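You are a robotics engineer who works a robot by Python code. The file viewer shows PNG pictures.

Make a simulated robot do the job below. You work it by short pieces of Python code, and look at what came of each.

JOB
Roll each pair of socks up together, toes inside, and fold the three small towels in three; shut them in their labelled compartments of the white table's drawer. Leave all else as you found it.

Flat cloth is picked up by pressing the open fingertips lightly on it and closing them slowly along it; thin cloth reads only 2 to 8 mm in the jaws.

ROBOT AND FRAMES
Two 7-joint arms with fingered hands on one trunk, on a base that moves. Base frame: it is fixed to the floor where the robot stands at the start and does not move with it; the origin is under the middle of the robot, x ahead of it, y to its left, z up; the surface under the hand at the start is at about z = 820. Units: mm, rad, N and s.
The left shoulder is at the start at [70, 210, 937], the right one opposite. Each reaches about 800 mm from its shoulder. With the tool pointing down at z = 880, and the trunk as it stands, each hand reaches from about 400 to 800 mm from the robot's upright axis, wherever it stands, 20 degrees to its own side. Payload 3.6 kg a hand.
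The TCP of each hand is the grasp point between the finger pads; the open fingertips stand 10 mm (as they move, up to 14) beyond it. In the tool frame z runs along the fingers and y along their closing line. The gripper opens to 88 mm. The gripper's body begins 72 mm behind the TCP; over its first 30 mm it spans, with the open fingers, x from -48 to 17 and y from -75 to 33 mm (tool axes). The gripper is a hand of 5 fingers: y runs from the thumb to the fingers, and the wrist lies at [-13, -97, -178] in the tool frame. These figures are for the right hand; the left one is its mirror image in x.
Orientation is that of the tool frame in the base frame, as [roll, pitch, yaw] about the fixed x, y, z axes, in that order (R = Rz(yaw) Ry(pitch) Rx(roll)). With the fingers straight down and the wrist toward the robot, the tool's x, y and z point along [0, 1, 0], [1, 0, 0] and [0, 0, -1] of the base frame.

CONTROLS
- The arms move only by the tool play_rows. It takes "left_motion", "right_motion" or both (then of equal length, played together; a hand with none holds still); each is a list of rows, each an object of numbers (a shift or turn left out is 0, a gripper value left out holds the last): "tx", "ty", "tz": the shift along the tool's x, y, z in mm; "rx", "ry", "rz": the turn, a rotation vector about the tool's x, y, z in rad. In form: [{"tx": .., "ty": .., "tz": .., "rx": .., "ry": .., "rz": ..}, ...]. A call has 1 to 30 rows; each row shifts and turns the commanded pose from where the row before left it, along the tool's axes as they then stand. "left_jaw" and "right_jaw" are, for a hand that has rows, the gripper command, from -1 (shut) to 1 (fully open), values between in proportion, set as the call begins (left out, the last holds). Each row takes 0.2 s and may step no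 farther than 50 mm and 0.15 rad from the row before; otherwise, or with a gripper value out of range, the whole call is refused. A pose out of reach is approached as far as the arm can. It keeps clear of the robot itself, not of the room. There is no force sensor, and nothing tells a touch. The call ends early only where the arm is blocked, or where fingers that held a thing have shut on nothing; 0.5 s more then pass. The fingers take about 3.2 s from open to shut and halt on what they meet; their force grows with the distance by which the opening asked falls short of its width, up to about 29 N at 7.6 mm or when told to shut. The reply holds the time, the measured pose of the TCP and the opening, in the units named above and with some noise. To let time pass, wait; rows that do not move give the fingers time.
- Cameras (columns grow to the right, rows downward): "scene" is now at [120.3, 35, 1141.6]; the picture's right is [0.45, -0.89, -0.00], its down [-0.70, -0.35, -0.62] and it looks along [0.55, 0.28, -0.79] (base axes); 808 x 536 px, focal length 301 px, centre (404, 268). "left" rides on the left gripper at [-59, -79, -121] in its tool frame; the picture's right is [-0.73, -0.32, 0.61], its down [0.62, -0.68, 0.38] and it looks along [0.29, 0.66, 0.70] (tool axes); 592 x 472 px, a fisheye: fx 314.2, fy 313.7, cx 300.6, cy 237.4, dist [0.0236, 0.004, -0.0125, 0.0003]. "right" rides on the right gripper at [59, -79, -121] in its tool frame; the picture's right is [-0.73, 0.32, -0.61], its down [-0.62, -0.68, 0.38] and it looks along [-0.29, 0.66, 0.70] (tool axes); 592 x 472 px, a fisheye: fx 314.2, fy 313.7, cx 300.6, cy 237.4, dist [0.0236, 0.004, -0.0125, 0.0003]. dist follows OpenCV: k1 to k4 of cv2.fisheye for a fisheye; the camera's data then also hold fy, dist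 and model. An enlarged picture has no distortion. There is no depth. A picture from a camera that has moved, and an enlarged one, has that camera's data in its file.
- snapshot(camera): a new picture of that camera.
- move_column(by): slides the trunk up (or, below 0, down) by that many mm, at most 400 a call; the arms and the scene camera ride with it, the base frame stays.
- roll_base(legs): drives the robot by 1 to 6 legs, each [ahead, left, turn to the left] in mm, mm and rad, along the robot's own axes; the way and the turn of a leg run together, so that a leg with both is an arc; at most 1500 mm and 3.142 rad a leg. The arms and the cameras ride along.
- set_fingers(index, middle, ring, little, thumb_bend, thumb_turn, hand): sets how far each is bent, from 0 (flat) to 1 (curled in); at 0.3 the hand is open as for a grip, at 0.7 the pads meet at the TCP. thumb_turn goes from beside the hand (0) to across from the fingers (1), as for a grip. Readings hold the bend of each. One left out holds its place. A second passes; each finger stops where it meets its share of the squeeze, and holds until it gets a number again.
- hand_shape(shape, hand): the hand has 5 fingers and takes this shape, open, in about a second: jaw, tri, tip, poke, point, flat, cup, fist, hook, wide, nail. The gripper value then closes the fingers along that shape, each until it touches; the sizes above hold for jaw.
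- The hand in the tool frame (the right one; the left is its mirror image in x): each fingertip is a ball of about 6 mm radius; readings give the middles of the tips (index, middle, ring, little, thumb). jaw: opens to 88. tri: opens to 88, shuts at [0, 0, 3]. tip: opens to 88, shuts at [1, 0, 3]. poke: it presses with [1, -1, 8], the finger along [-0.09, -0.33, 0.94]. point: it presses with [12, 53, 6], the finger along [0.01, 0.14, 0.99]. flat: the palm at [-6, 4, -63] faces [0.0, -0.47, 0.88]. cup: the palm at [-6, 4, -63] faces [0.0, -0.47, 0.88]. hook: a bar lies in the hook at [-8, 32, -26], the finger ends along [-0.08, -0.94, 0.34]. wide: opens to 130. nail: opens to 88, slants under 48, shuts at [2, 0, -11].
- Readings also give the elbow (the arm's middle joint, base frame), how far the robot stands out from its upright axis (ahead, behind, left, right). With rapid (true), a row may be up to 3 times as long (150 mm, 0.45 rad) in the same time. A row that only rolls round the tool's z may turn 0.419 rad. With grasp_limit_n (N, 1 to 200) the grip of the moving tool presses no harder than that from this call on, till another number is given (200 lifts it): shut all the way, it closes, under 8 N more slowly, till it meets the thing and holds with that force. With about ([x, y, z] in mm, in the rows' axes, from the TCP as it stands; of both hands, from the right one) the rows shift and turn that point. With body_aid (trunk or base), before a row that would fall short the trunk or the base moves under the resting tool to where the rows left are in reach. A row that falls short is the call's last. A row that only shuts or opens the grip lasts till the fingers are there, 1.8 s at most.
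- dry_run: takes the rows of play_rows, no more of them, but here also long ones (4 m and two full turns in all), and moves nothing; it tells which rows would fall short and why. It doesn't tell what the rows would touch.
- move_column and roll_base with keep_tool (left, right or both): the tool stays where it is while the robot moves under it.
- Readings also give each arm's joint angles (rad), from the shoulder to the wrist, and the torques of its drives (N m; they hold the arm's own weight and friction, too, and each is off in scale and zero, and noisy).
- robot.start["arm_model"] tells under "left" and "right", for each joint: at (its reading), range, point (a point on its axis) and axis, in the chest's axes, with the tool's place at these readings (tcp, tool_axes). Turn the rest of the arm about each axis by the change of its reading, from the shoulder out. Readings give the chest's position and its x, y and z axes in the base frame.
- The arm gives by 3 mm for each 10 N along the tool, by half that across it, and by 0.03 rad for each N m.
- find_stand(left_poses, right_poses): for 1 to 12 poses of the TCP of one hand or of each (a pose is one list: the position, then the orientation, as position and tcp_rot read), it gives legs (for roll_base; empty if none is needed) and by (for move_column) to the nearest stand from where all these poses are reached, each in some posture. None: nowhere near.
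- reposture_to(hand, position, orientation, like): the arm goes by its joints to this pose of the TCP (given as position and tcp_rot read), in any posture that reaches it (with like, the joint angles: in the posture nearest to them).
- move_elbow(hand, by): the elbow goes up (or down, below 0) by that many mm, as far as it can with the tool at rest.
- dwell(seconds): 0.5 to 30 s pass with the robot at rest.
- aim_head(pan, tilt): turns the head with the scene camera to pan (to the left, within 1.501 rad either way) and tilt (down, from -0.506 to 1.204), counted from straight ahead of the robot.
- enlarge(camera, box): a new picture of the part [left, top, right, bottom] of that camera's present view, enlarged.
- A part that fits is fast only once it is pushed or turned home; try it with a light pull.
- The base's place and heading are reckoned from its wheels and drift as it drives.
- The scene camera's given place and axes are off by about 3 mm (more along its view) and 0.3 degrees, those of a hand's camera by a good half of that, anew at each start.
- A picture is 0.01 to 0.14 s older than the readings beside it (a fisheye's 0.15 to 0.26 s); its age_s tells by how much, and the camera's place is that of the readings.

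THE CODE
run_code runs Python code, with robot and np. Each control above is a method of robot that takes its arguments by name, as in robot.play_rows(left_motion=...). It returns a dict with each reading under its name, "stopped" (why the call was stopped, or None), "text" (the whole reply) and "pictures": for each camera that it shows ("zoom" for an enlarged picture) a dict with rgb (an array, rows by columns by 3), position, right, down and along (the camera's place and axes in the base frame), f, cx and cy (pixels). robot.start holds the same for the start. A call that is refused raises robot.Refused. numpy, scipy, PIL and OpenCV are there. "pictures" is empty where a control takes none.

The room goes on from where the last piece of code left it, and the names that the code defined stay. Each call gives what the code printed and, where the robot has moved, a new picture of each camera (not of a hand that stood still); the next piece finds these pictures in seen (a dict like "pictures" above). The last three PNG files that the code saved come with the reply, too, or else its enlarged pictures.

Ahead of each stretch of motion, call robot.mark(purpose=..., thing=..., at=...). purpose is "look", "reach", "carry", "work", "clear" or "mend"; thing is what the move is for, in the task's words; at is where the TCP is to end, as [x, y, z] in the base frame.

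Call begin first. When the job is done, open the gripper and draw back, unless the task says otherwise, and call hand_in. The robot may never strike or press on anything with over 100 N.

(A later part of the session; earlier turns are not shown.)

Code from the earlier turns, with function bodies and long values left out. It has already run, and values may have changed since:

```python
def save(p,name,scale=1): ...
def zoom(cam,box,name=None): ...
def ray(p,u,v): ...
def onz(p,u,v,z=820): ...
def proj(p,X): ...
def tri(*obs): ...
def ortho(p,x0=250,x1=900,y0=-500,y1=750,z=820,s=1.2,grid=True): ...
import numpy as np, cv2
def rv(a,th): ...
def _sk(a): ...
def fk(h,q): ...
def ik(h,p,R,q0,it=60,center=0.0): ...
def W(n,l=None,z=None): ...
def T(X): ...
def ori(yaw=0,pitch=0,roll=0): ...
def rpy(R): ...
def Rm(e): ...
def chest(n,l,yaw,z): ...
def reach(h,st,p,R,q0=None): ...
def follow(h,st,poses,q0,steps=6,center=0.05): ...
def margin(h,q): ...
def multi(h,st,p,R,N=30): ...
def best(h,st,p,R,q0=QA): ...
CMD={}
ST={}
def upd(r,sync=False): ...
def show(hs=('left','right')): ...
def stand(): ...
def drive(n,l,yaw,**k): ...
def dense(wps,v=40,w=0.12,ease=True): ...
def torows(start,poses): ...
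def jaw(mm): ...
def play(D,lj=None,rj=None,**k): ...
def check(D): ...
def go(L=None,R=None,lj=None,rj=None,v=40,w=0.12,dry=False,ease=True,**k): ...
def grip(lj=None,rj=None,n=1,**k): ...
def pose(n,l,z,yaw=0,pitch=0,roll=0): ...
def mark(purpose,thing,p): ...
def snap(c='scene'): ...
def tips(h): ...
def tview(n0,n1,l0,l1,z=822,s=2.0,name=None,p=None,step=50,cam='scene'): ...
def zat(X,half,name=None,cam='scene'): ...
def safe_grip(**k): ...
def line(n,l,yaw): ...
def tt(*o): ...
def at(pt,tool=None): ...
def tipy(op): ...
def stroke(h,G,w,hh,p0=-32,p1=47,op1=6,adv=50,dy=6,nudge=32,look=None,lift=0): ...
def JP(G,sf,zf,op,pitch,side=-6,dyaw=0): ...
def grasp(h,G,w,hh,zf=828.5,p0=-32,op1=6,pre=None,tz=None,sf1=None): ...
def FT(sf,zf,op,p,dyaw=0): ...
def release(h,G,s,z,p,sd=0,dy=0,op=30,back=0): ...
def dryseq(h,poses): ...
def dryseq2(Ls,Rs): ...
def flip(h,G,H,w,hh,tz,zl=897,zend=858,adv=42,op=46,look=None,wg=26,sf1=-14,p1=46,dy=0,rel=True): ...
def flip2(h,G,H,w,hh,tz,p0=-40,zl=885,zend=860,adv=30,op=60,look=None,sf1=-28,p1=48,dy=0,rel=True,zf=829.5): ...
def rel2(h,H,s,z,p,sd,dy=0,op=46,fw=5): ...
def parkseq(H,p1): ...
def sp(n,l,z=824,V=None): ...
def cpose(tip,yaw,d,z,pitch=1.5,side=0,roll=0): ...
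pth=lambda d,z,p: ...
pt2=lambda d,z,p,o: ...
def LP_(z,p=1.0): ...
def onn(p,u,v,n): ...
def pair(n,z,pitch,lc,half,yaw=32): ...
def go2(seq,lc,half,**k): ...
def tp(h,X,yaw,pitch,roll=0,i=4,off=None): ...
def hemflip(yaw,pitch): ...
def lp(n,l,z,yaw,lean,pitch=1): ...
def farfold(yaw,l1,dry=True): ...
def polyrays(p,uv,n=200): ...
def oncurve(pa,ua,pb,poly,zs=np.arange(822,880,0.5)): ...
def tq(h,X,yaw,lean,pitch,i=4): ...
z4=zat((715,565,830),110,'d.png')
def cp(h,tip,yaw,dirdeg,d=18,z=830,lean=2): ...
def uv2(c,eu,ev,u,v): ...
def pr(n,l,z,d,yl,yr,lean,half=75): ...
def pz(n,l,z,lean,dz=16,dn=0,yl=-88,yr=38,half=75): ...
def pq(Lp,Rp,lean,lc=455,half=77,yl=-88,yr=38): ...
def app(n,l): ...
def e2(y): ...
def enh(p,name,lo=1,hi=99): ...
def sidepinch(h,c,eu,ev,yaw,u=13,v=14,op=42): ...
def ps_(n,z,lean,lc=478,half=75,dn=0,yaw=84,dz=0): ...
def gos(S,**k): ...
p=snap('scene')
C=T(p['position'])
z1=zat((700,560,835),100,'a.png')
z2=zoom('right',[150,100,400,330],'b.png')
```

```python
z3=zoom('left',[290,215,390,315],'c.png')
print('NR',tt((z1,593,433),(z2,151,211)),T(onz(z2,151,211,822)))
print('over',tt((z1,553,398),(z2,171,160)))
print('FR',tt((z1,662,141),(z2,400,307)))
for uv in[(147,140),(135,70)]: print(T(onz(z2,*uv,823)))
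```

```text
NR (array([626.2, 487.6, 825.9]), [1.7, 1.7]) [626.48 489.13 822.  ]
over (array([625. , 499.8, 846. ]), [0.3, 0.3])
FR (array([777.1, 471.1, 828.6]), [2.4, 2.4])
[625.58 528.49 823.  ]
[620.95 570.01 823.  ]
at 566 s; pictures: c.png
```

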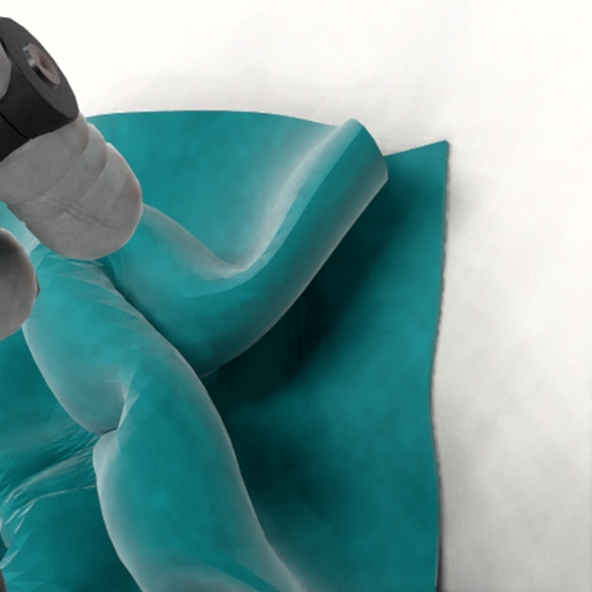

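```python
c0=np.array([644,554])+50*e2(-30); print(c0)
Ls=[lp(*(c0+[-25,10]),925,-38,0),lp(*c0,880,-30,0)]
Rs=[lp(570,290,935,70,2),lp(540,270,925,85,2)]
path=[lp(*c0,832,-30,0),lp(660,495,832,-55,0),lp(620,452,832,-85,0),lp(585,420,832,-110,0)]
print(dryseq2(Ls+path,Rs))
mark('reach','teal towel',path[0])
go(L=Ls,R=Rs,v=[20,12],lj=88)
print(ST['left_opening'],tips('left').round(1))
z1=zat((700,560,835),100,'a.png'); z3=zoom('left',[150,130,480,460],'c.png')
```

```text
[687.3 529. ]
every row is in reach
87.6 [[727.6 500.  878.9]
 [734.8 511.1 877.7]
 [742.2 522.6 880.8]
 [745.3 537.2 895.8]
 [644.5 553.9 877.1]]
at 569 s; pictures: scene, right, left, a.png, c.png
```

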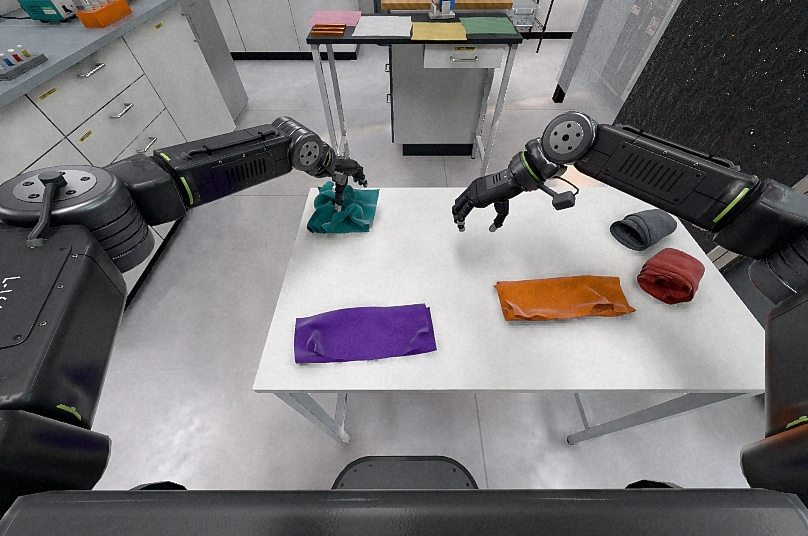

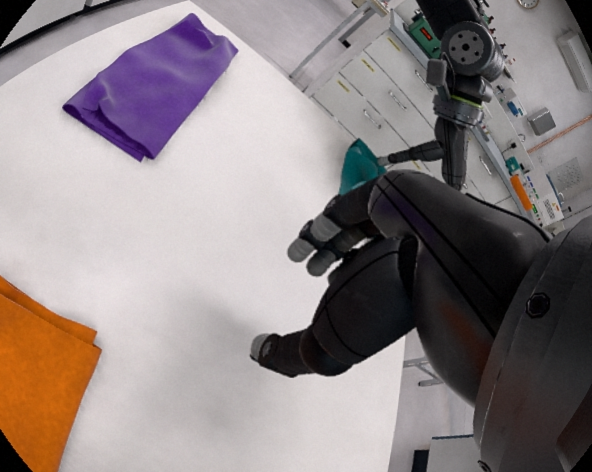

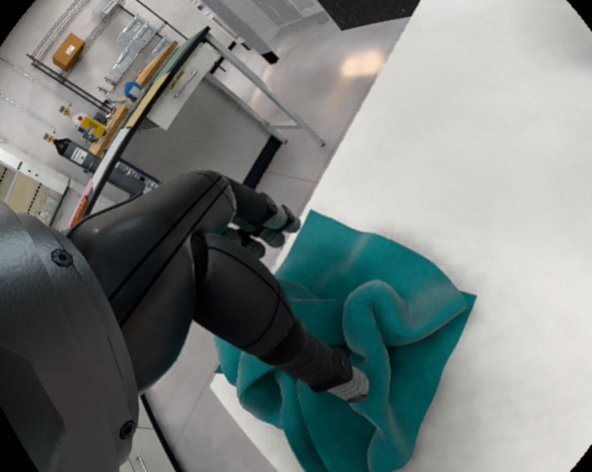

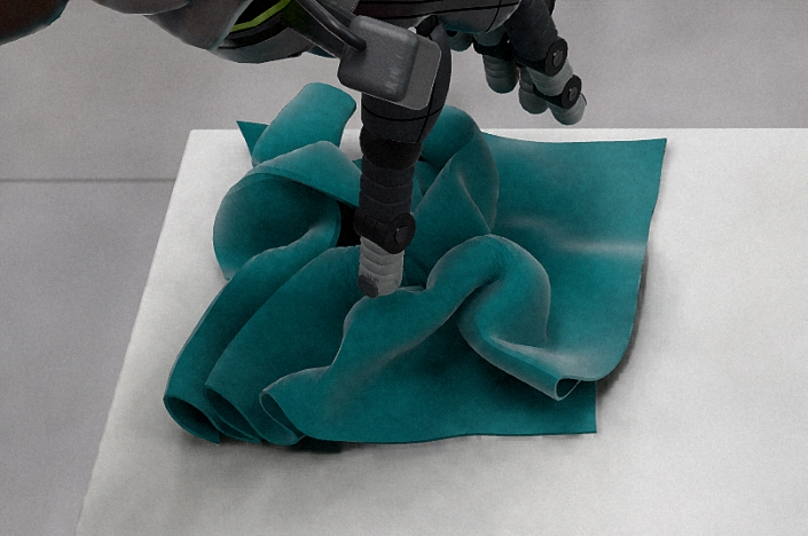

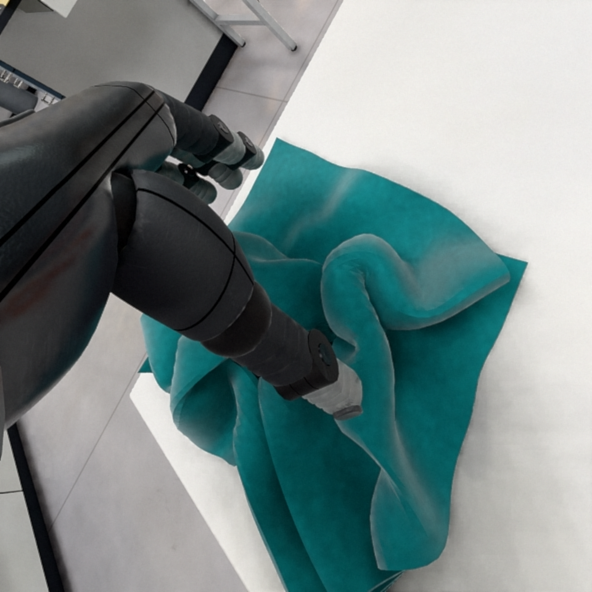

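```python
c1=c0+[-5,-3]
mark('carry','teal towel: turn its short edge to me',lp(585,420,831,-110,0))
go(L=lp(*c1,831,-30,0),v=12); show(['left'])
path=[lp(657,492,831,-55,0),lp(620,452,831,-85,0),lp(587,420,831,-110,0)]
go(L=path,v=14,w=0.1); show(['left'])
tv=tview(440,800,200,620,s=2,name='t.png',step=50)
```

```text
left T [682.6 525.5 831.2] err [ 0.3 -0.5  0.2] rot 0.004 open 87.6 q [ 1.44  0.47 -1.79  1.11  1.45 -0.61  0.21] elb [ 359.  733. 1094.]
left T [587.5 418.8 831.3] err [ 0.5 -1.2  0.3] rot 0.003 open 82.5 q [ 1.3   0.17 -1.44  0.74  1.99 -1.32 -1.48] elb [ 373.  641. 1058.]
at 575 s; pictures: scene, left, t.png
```

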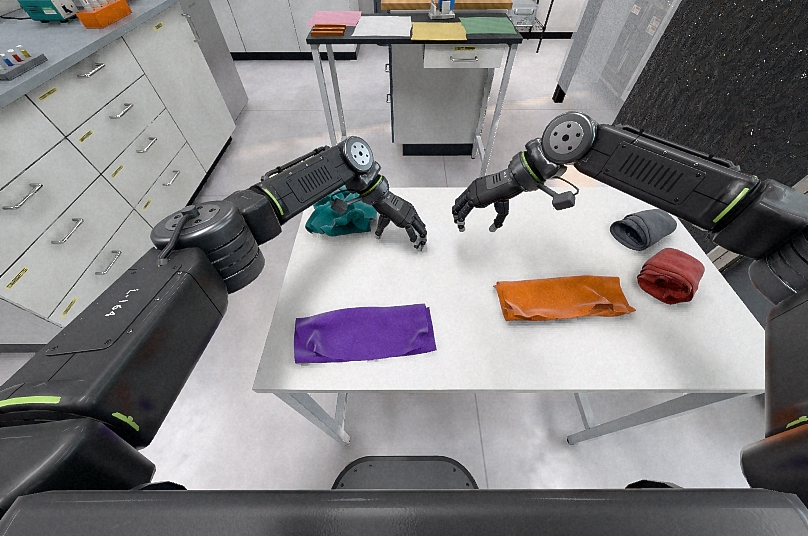

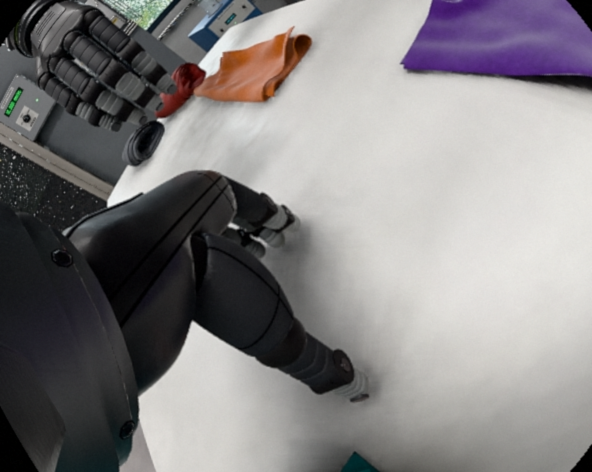

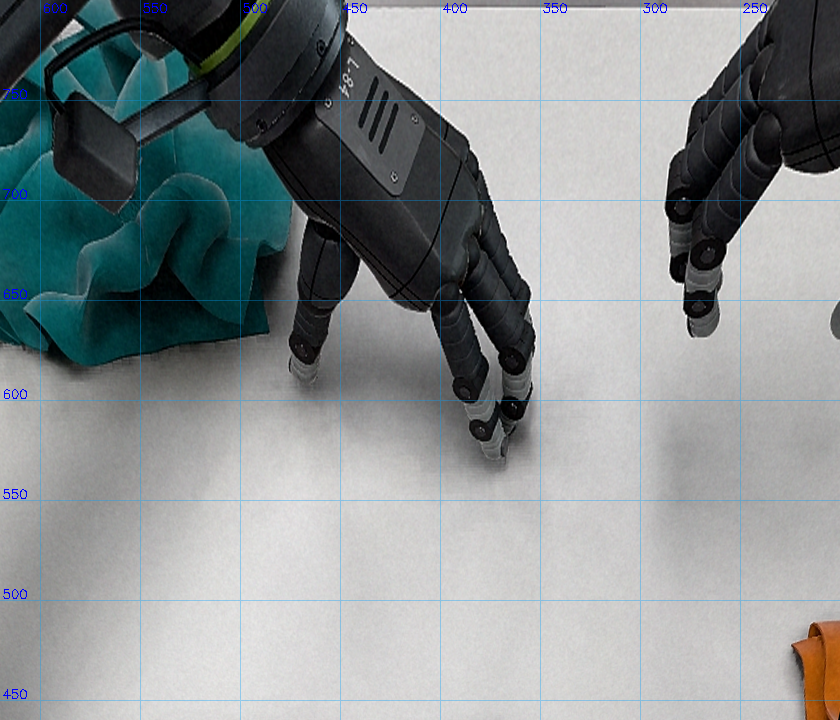

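```python
mark('mend','teal towel: turn its short edge to me',lp(*c1,828,-30,0))
go(L=[lp(592,428,870,-105,0),lp(640,490,905,-60,0),lp(*c1,885,-30,0)],v=[20,30,25],lj=88)
print(tips('left').round(1))
z1=zat((700,560,835),100,'a.png')
```

```text
[[722.3 497.8 884.2]
 [729.4 509.  883. ]
 [736.8 520.4 886.1]
 [739.9 535.1 901. ]
 [639.1 551.5 882.4]]
at 578 s; pictures: scene, left, a.png
```

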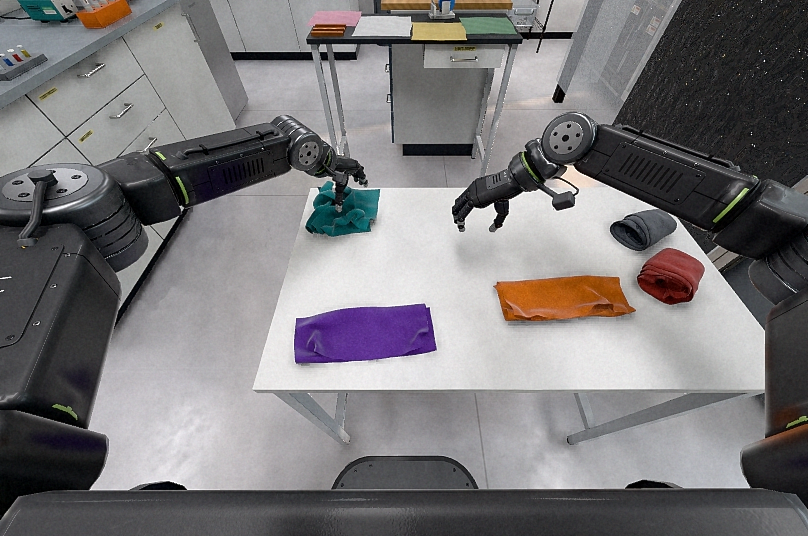

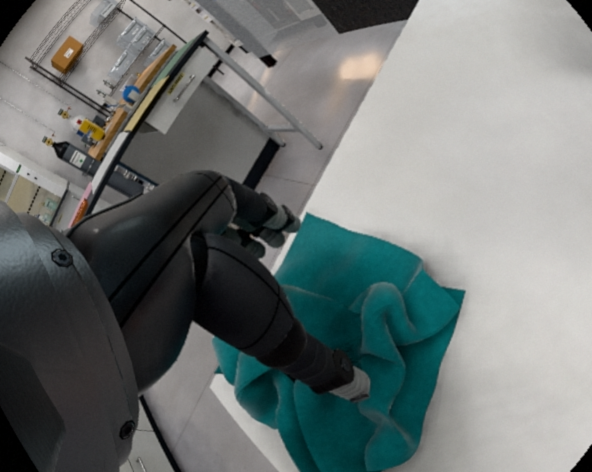

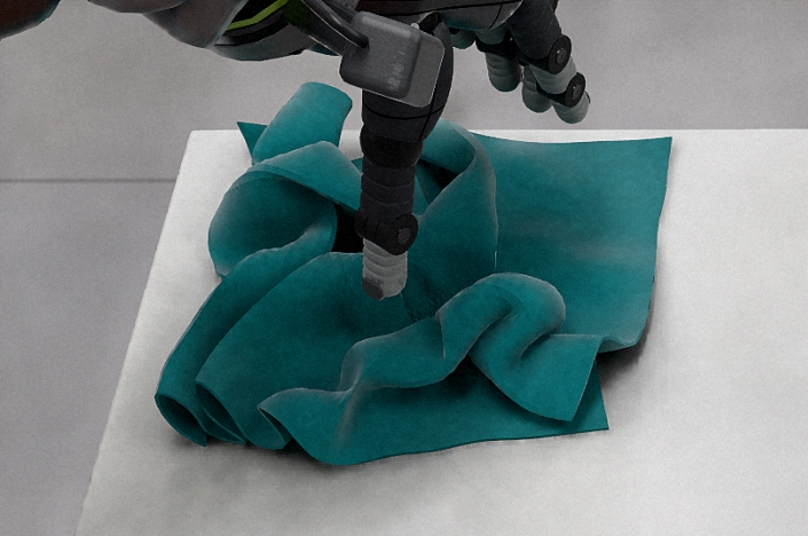

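```python
c1=np.array([671,557])+50*e2(-35)
go(L=[lp(*c1,875,-35,0),lp(*c1,828.5,-35,0)],v=[15,12]); show(['left'])
go(L=[lp(*(c1+[-24,-24]),828.5,-47,0)],v=10); show(['left'])
z1=zat((690,540,835),110,'a.png')
```

```text
left T [711.6 528.6 829.2] err [-0.4  0.2  0.7] rot 0.004 open 81.9 q [ 1.36  0.36 -1.61  0.81  1.64 -0.69 -0.22] elb [ 367.  699. 1073.]
left T [687.6 504.7 829.1] err [-0.4  0.4  0.6] rot 0.004 open 81.5 q [ 1.35  0.38 -1.6   0.89  1.74 -0.73 -0.43] elb [ 365.  705. 1072.]
at 582 s; pictures: scene, left, a.png
```

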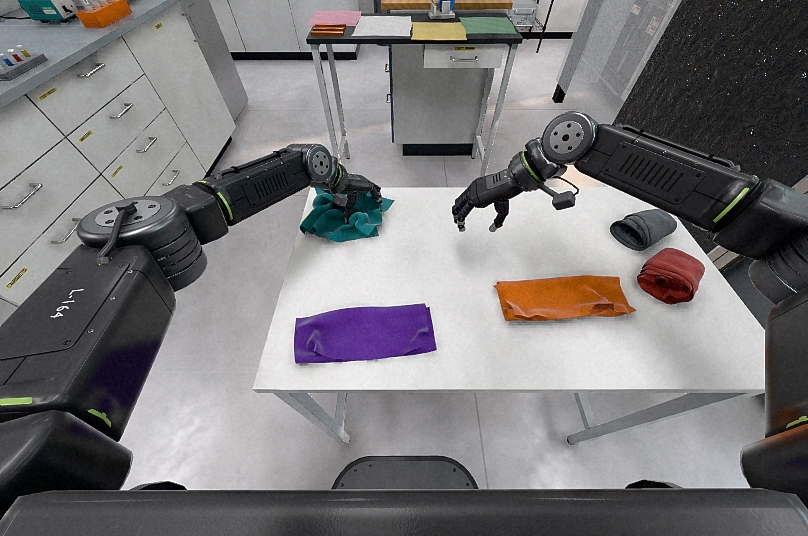

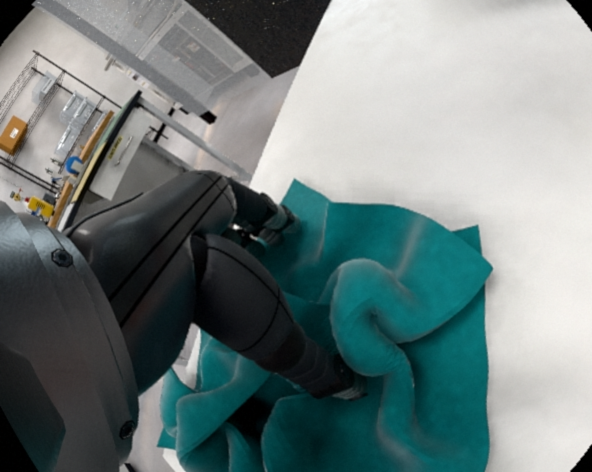

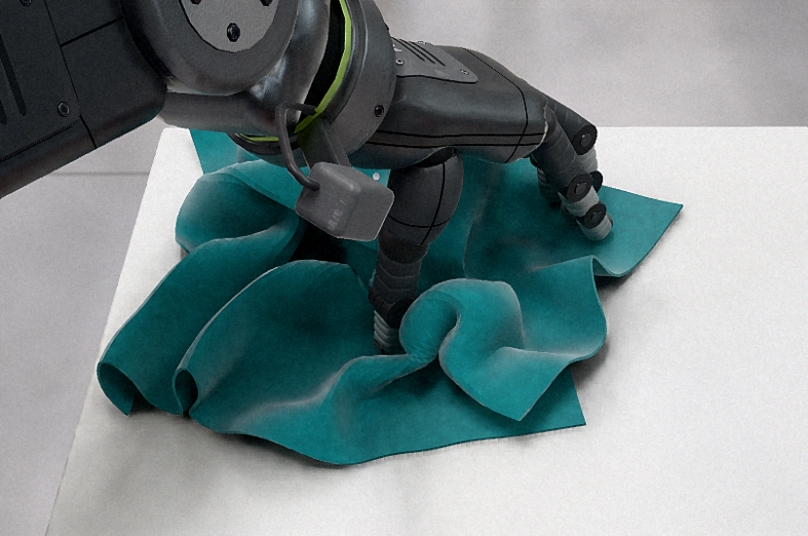

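```python
path=[lp(650,468,828.5,-68,0),lp(615,436,828.5,-92,0),lp(587,412,828.5,-110,0)]
mark('carry','teal towel: turn its short edge to me',path[-1])
go(L=path,v=14,w=0.1); show(['left'])
tv=tview(440,800,200,640,s=1.9,name='t.png',step=50)
```

```text
left T [587.2 411.7 829.1] err [ 0.2 -0.3  0.6] rot 0.008 open 81.5 q [ 1.29  0.15 -1.43  0.73  1.98 -1.31 -1.48] elb [ 373.  636. 1056.]
at 585 s; pictures: scene, left, t.png
```

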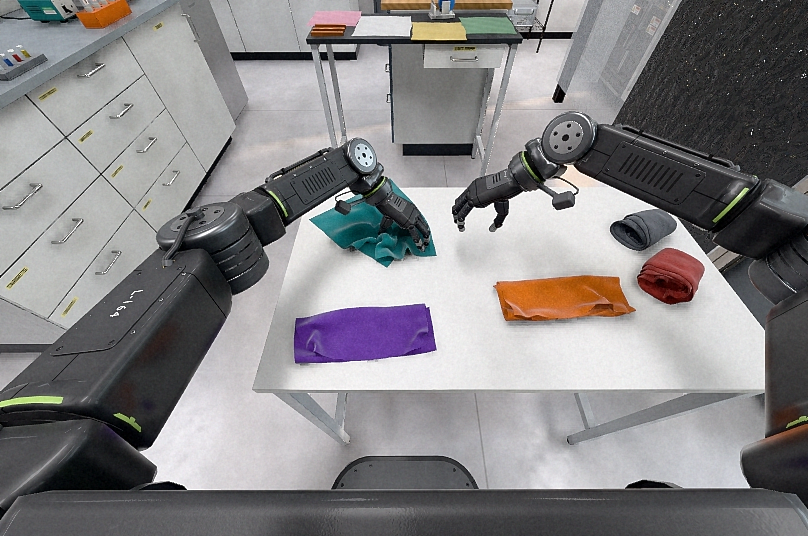

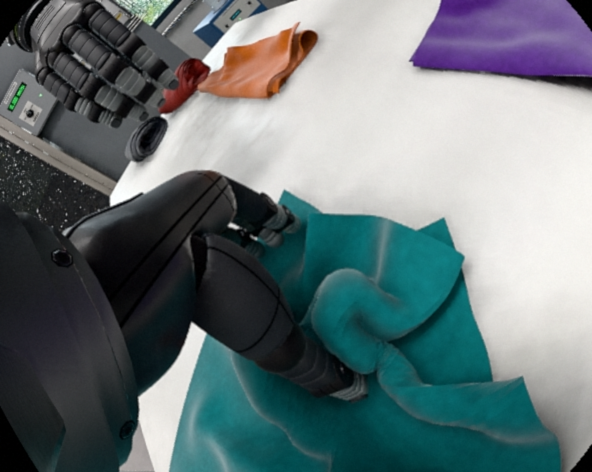

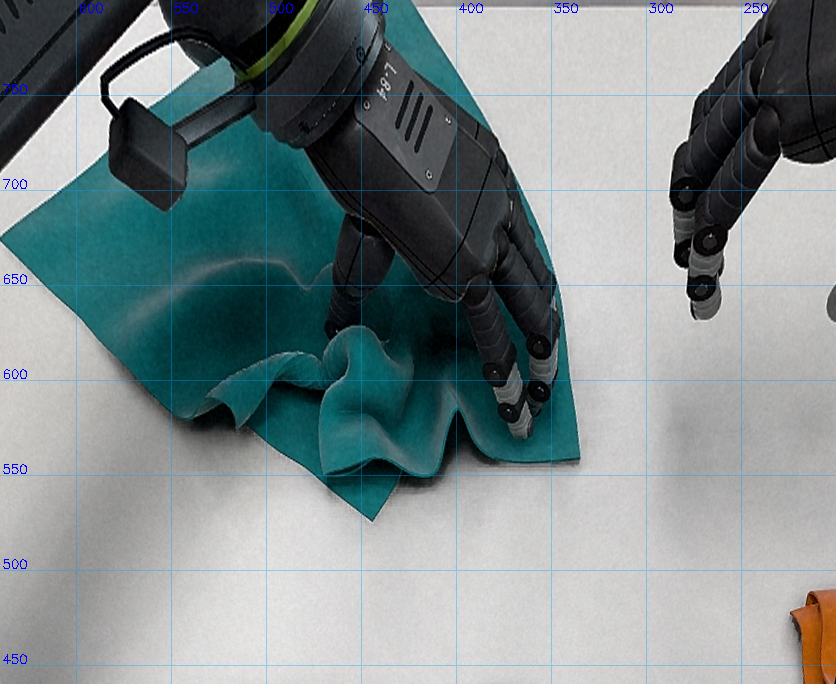

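```python
th=tips('left')[4]; print(th)
X=(th[0],th[1],827.3)
FRt=T(onz(seen['left'],284,190,822)); NRt=T(onz(seen['left'],444,217,822)); print(FRt,NRt)
cR=sidepinch('right',(555,335),90,8,88,12,14,op=26); print(cR)
Ls=[tq('left',X,-105,0,12),tq('left',X,-70,0,18),tq('left',X,-40,0,18),tq('left',X,-40,0,18)]
Rs=[lp(545,275,920,86,2),lp(555,300,900,88,2),lp(*(cR+[0,-10]),868,88,1),lp(*cR,829.5,88,1)]
if go(L=Ls,R=Rs,v=[20,20,20,10],dry=True):
    mark('work','teal towel: draw the short edge open',Rs[-1])
    go(L=Ls[:3],R=Rs[:3],v=20,rj=26)
    go(L=Ls[3:],R=Rs[3:],v=10); show()
    tv=tview(440,800,200,640,s=1.9,name='t.png',step=50)
```

```text
[604.27 459.88 826.9 ]
[550.38 331.43 822.  ] [521.4 442.6 822. ]
[569.55 368.64]
17 rows ok
left T [641.1 428.9 843.9] err [-0.2 -0.1 -0.3] rot 0.004 open 81.5 q [ 1.29  0.52 -1.63  1.44  0.84 -0.45  0.61] elb [ 346.  746. 1057.]
right T [568.5 368.3 831. ] err [-1.1 -0.4  1.5] rot 0.002 open 26.7 q [ 1.3   0.48 -1.54  1.26  1.89 -0.94 -0.96] elb [ 350.   83. 1062.]
at 592 s; pictures: scene, right, left, t.png
```

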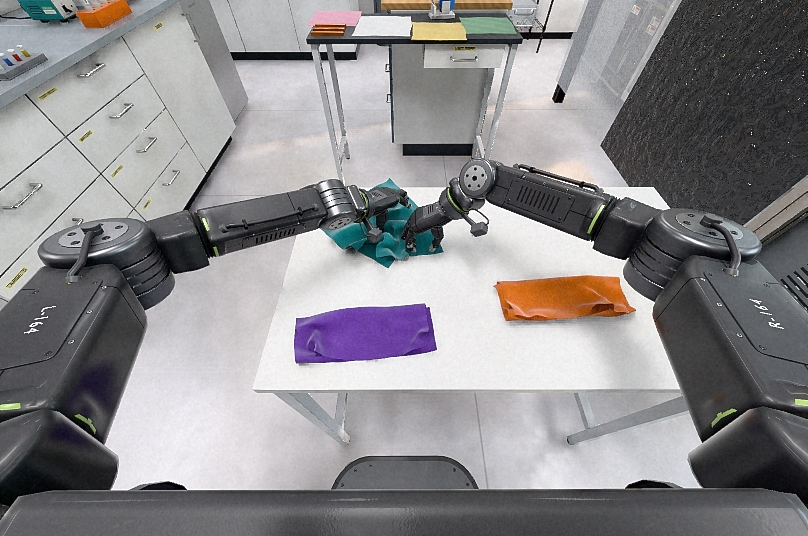

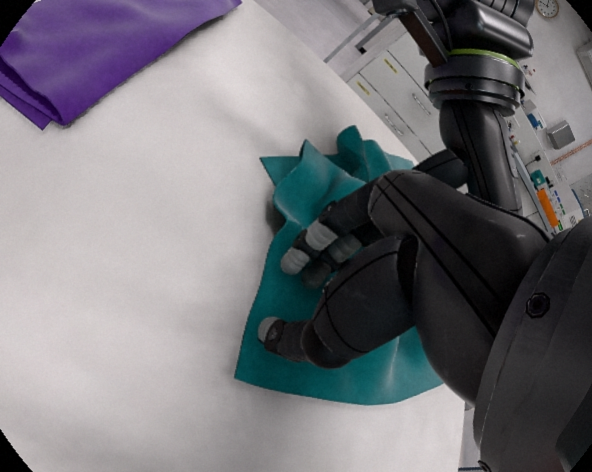

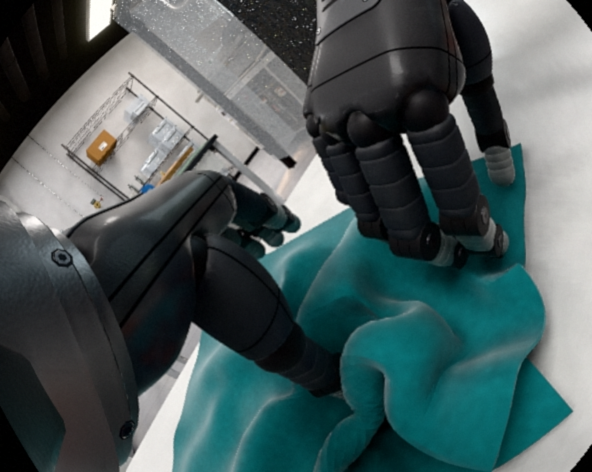

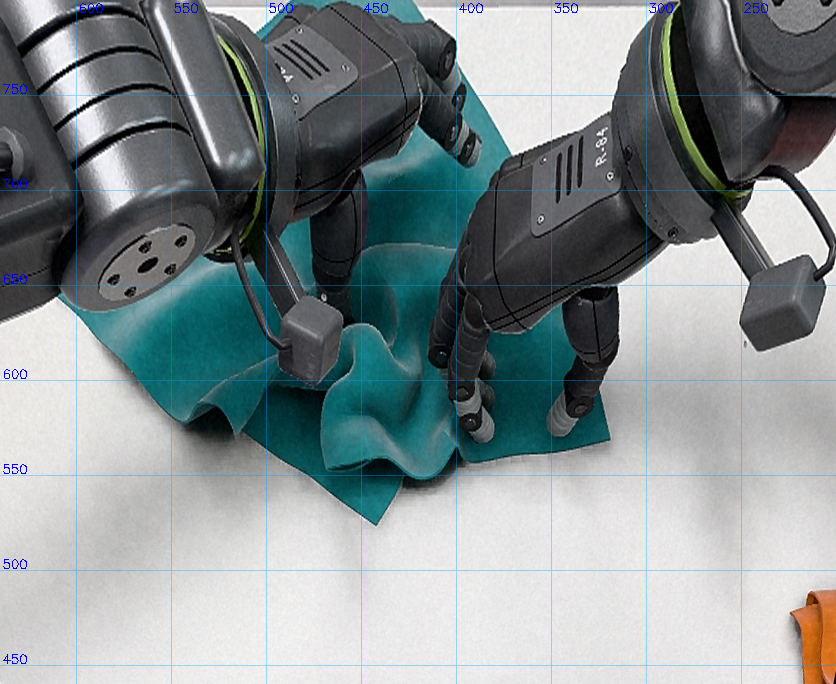

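```python
go(R=lp(572,300,829.5,92,1),v=10)
tv=tview(440,800,200,640,s=1.9,name='t.png',step=50)
```

```text
at 596 s; pictures: scene, right, t.png
```

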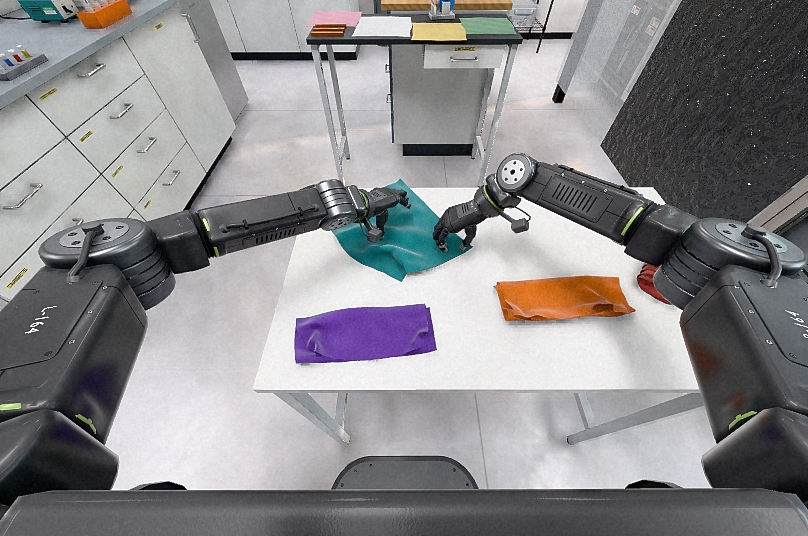

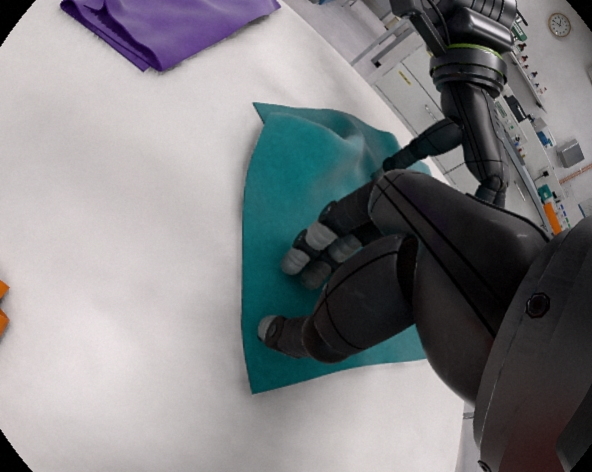

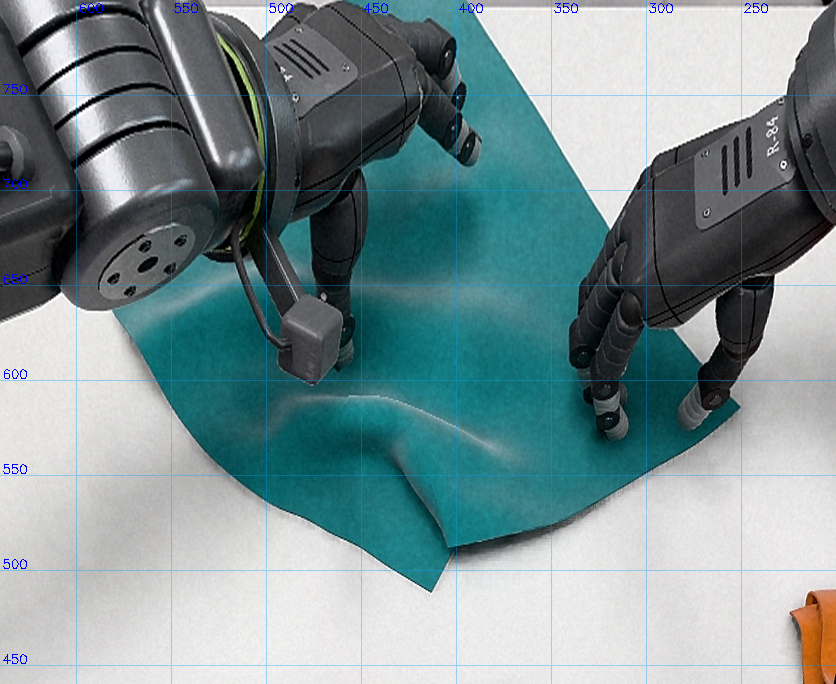

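```python
offL=[0.2,-27.5,2.5]
A=[tq('left',(600,460,850),-40,0,18),tp('left',(540,440,868),-50,14,off=offL),tp('left',(501,421,850),-55,12,off=offL)]
mark('work','teal towel: draw the short edge open',A[-1])
go(L=A[:1],v=14)
go(L=A[1:],v=12,lj=42)
print(ST['left_opening'],tips('left')[4])
zc=zoom('left',[220,220,490,450],'c.png')
print(T(onz(snap('right'),253,103,822)))
```

```text
42.0 [500.81 421.11 849.85]
[485.02 411.31 822.  ]
at 600 s; pictures: scene, left, c.png
```

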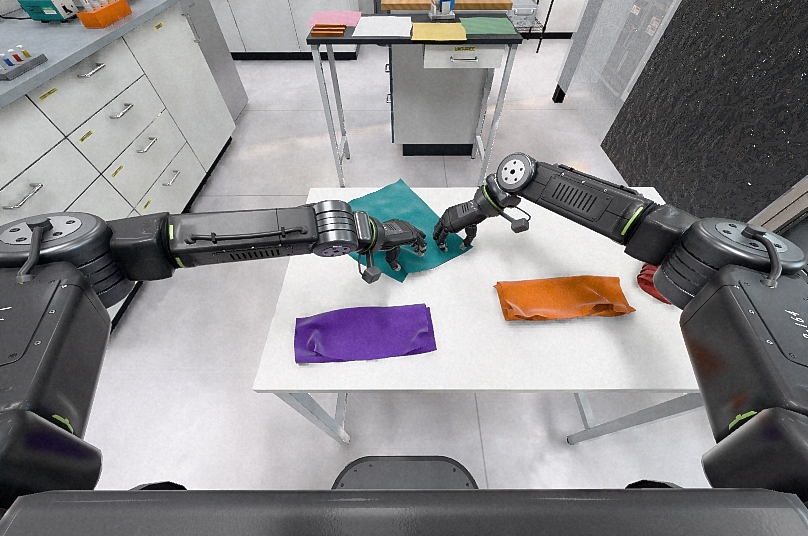

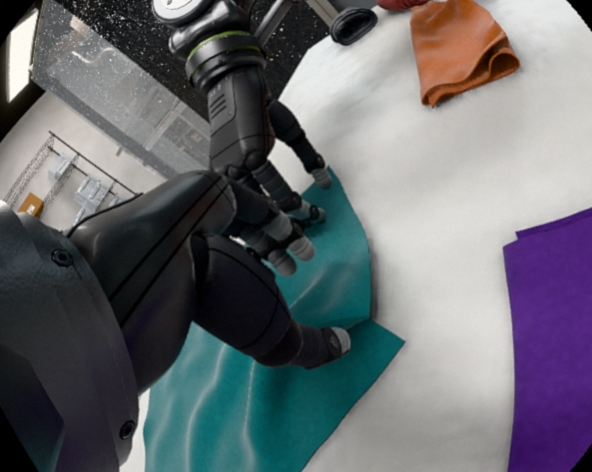

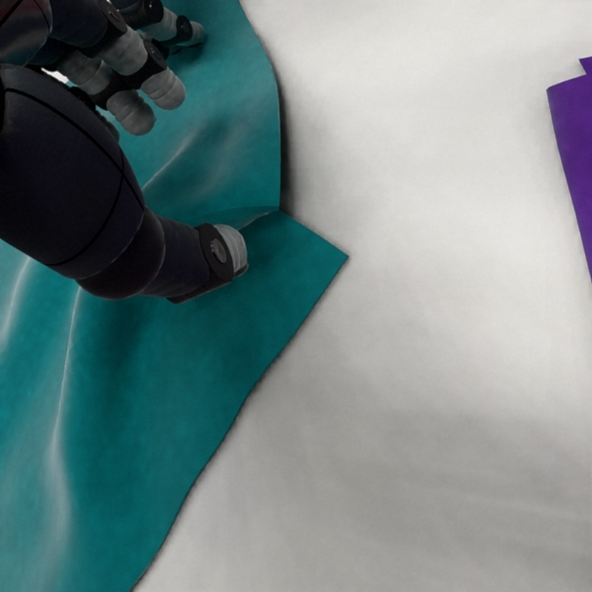

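```python
t0=T(onz(zc,348,257,822))[:2]; a=T(onz(zc,250,395,822))[:2]-t0; b=T(onz(zc,280,210,822))[:2]-t0
a/=np.linalg.norm(a); b/=np.linalg.norm(b); x0=t0+14*a+13*b; print(t0,a,b,x0)
go(L=tp('left',(*x0,826.3),-55,8,off=offL),v=9); show(['left'])
offR=np.array(ST['right_fingertips'][4])
Ls=[tp('left',(482,455,826.3),-58,8,off=offL),tp('left',(474,492,826.3),-72,8,off=offL)]
Rs=[tp('right',(561,277,826.5),100,1,off=offR),tp('right',(514,294,826.5),92,1,off=offR)]
mark('work','teal towel: draw the short edge open',Rs[-1])
go(L=Ls,R=Rs,v=10); show()
tv=tview(420,820,200,640,s=1.9,name='t.png',step=50)
```

```text
[481.87 410.73] [0.53 0.85] [ 0.88 -0.48] [500.73 416.37]
left T [515.1 393.7 834.4] err [-0.9 -0.6  1.8] rot 0.003 open 42.0 q [ 1.34  0.57 -1.73  1.79  0.94 -0.61  0.53] elb [ 342.  761. 1072.]
left T [481.8 464.9 834.5] err [-0.3 -1.5  1.9] rot 0.004 open 42.6 q [ 1.48  0.78 -1.9   1.86  1.59 -0.44 -0.28] elb [ 311.  815. 1105.]
right T [512.1 311.8 830.9] err [-1.1 -0.9  1.4] rot 0.003 open 26.2 q [ 1.28  0.72 -1.55  1.55  1.9  -0.95 -0.99] elb [ 314.   18. 1066.]
at 604 s; pictures: scene, right, left, t.png
```

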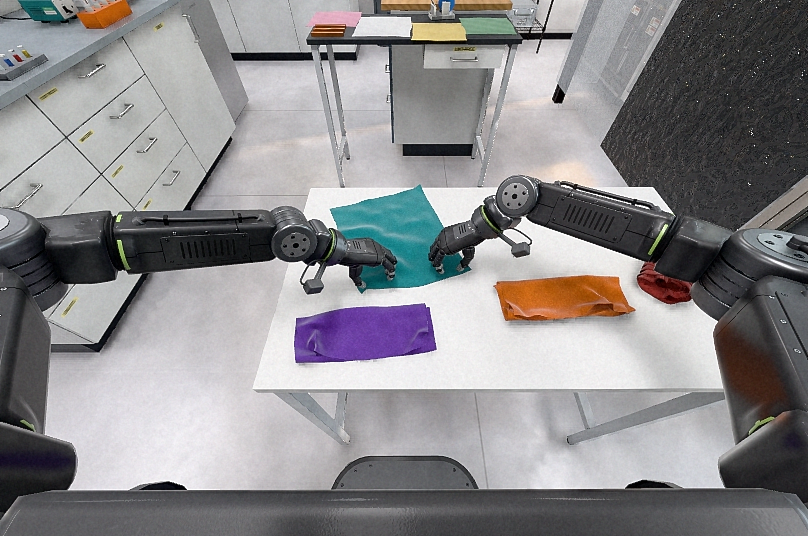

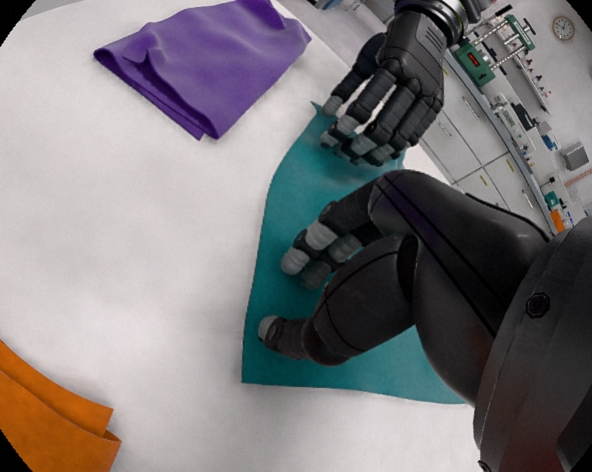

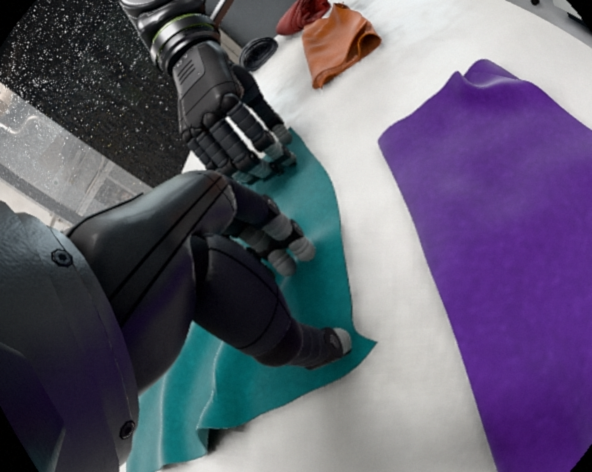

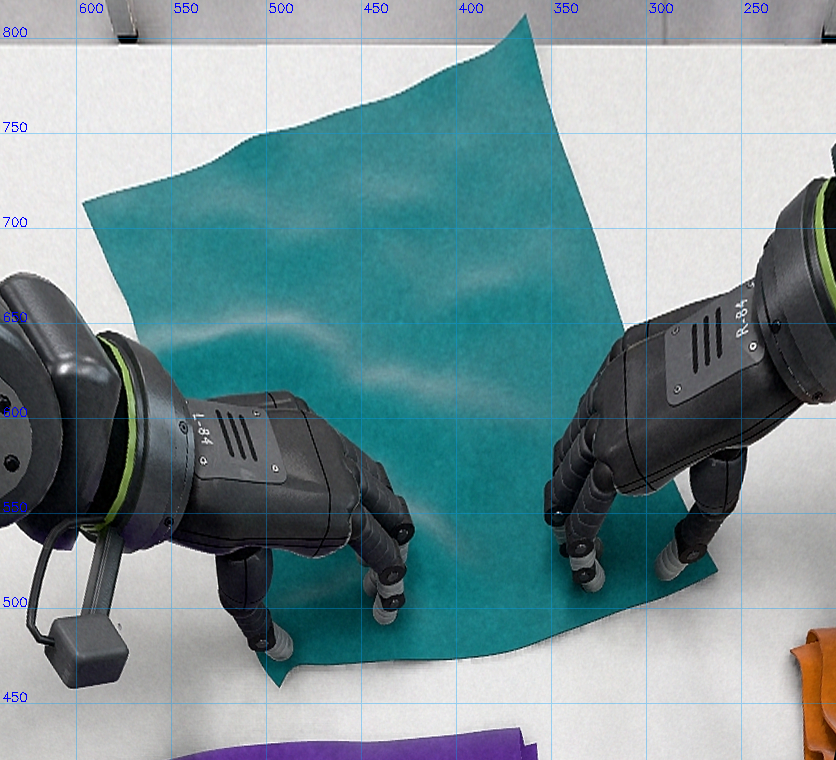

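```python
cR=sidepinch('right',(516,264),112,22,102,12,14); cL=sidepinch('left',(455,496),-76,18,-70,12,14); print(cR,cL)
Ls=[(CMD['left'][0]+[0,0,12],CMD['left'][1]),lp(*cL,848,-70,1)]; Rs=[(CMD['right'][0]+[0,0,14],CMD['right'][1]),lp(*cR,848,102,1)]
mark('reach','teal towel: near corners',Rs[-1])
go(L=Ls[:1],R=Rs[:1],v=10); go(L=Ls[1:]*2,R=Rs[1:]*2,v=6,rj=42,ease=False)
print(ST['right_opening'])
zb=zoom('right',[130,170,400,440],'b.png'); zc=zoom('left',[200,170,470,440],'c.png')
print(tips('left').round(1),tips('right').round(1))
```

```text
[518.73 307.47] [480.69 462.65]
41.8
[[485.  435.1 844.9]
 [497.8 440.4 846.5]
 [510.6 444.1 848.9]
 [523.  447.4 859.8]
 [470.4 488.9 844.6]] [[507.5 332.2 846.4]
 [520.8 335.5 847.1]
 [533.9 337.8 849.9]
 [546.7 342.4 859.7]
 [524.  279.4 846.1]]
at 607 s; pictures: scene, right, left, b.png, c.png
```

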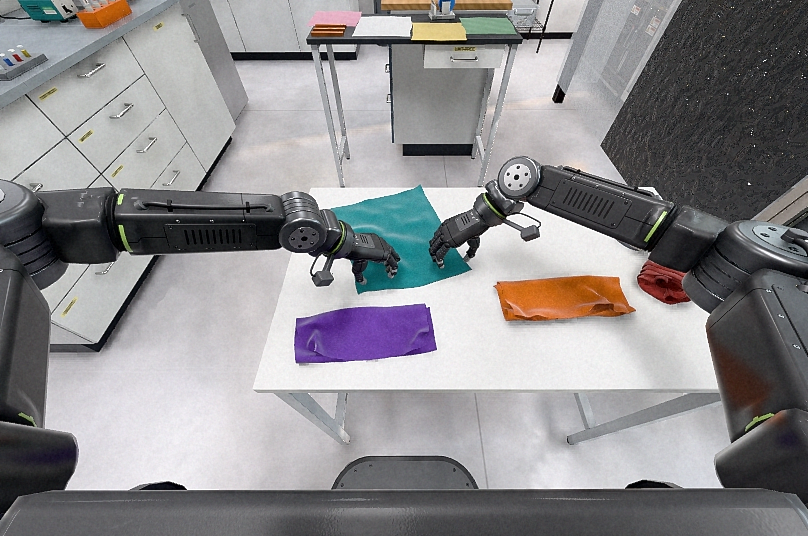

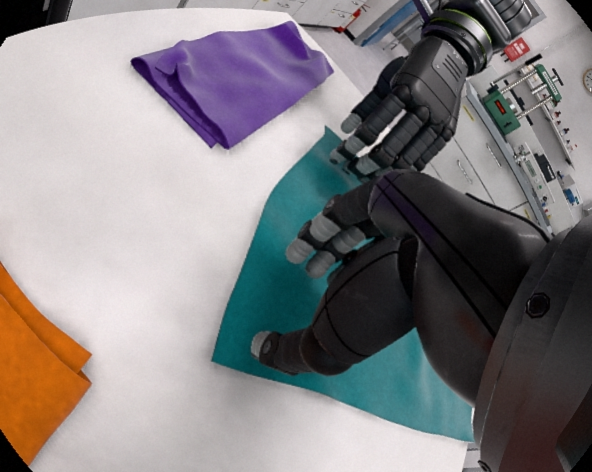

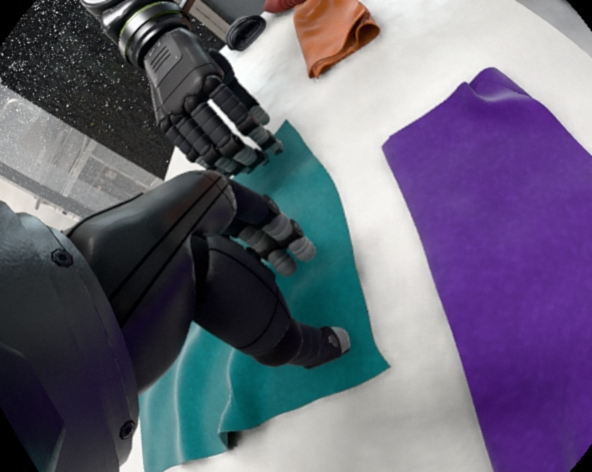

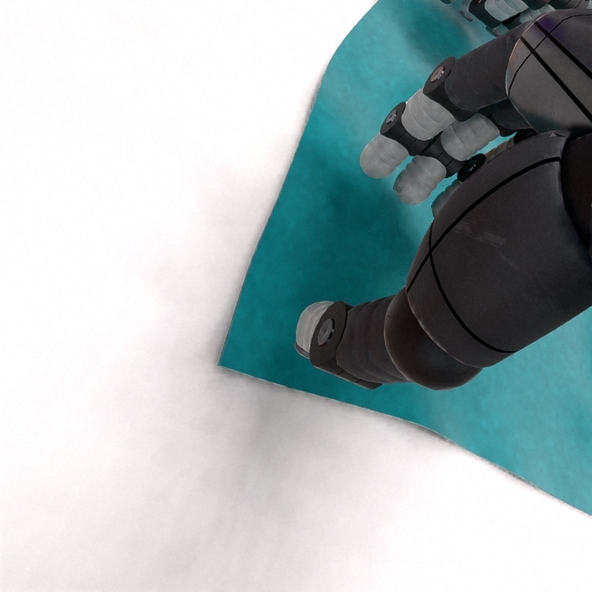

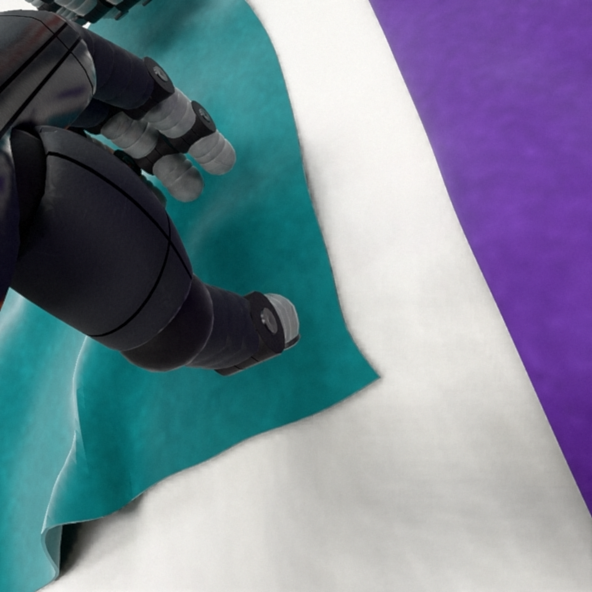

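```python
tR=T(onz(zb,219,365,822))[:2]; tL=T(onz(zc,381,378,822))[:2]
print(tR,[T(onz(zb,*uv,822))[:2].round() for uv in ((255,255),(295,155),(350,403))]); print(tL,[T(onz(zc,*uv,822))[:2].round() for uv in ((347,325),(318,220),(300,140),(260,435))])
```

```text
[515.67 265.43] [array([503., 294.]), array([491., 329.]), array([554., 284.])]
[455.72 500.21] [array([462., 486.]), array([466., 454.]), array([468., 424.]), array([494., 510.])]
at 607 s; pictures: none, as the robot has not moved
```

```python
cR2=cR+[-0.5,3]; cL2=cL+[4,1]
go(L=lp(*cL2,830,-72,1),R=lp(*cR2,830,103,1),v=9)
L2=lp(*(cL2+9*e2(-76)),830,-72,1); R2=lp(*(cR2+9*e2(104)),830,103,1)
try: go(L=[L2,L2],R=[R2,R2],v=1.3,lj=0,rj=0,ease=False,grasp_limit_n=4)
except RuntimeError as e: print(e)
print(np.array(ST['left_fingertips']).round(1)[[0,1,4]],np.array(ST['right_fingertips']).round(1)[[0,1,4]])
show()
zb=zoom('right',[130,200,400,420],'b.png'); zc=zoom('left',[200,200,470,420],'c.png')
```

```text
[[-5.4  0.4  3.4]
 [ 8.3 -1.   3.3]
 [ 1.3 -8.5  2.9]] [[ 4.3  1.6  2.1]
 [-9.5  0.9  4.2]
 [ 0.  -9.   4.6]]
left T [485.8 454.3 831.3] err [-1.1 -0.7  1.3] rot 0.005 open 0.0 q [ 1.54  0.68 -1.94  1.83  1.5  -0.53 -0.13] elb [ 331.  791. 1118.]
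right T [515.2 318.5 832.3] err [-0.8 -0.7  2.3] rot 0.001 open 0.0 q [ 1.27  0.65 -1.51  1.45  1.95 -1.09 -1.19] elb [ 326.   36. 1061.]
at 610 s; pictures: scene, right, left, b.png, c.png
```

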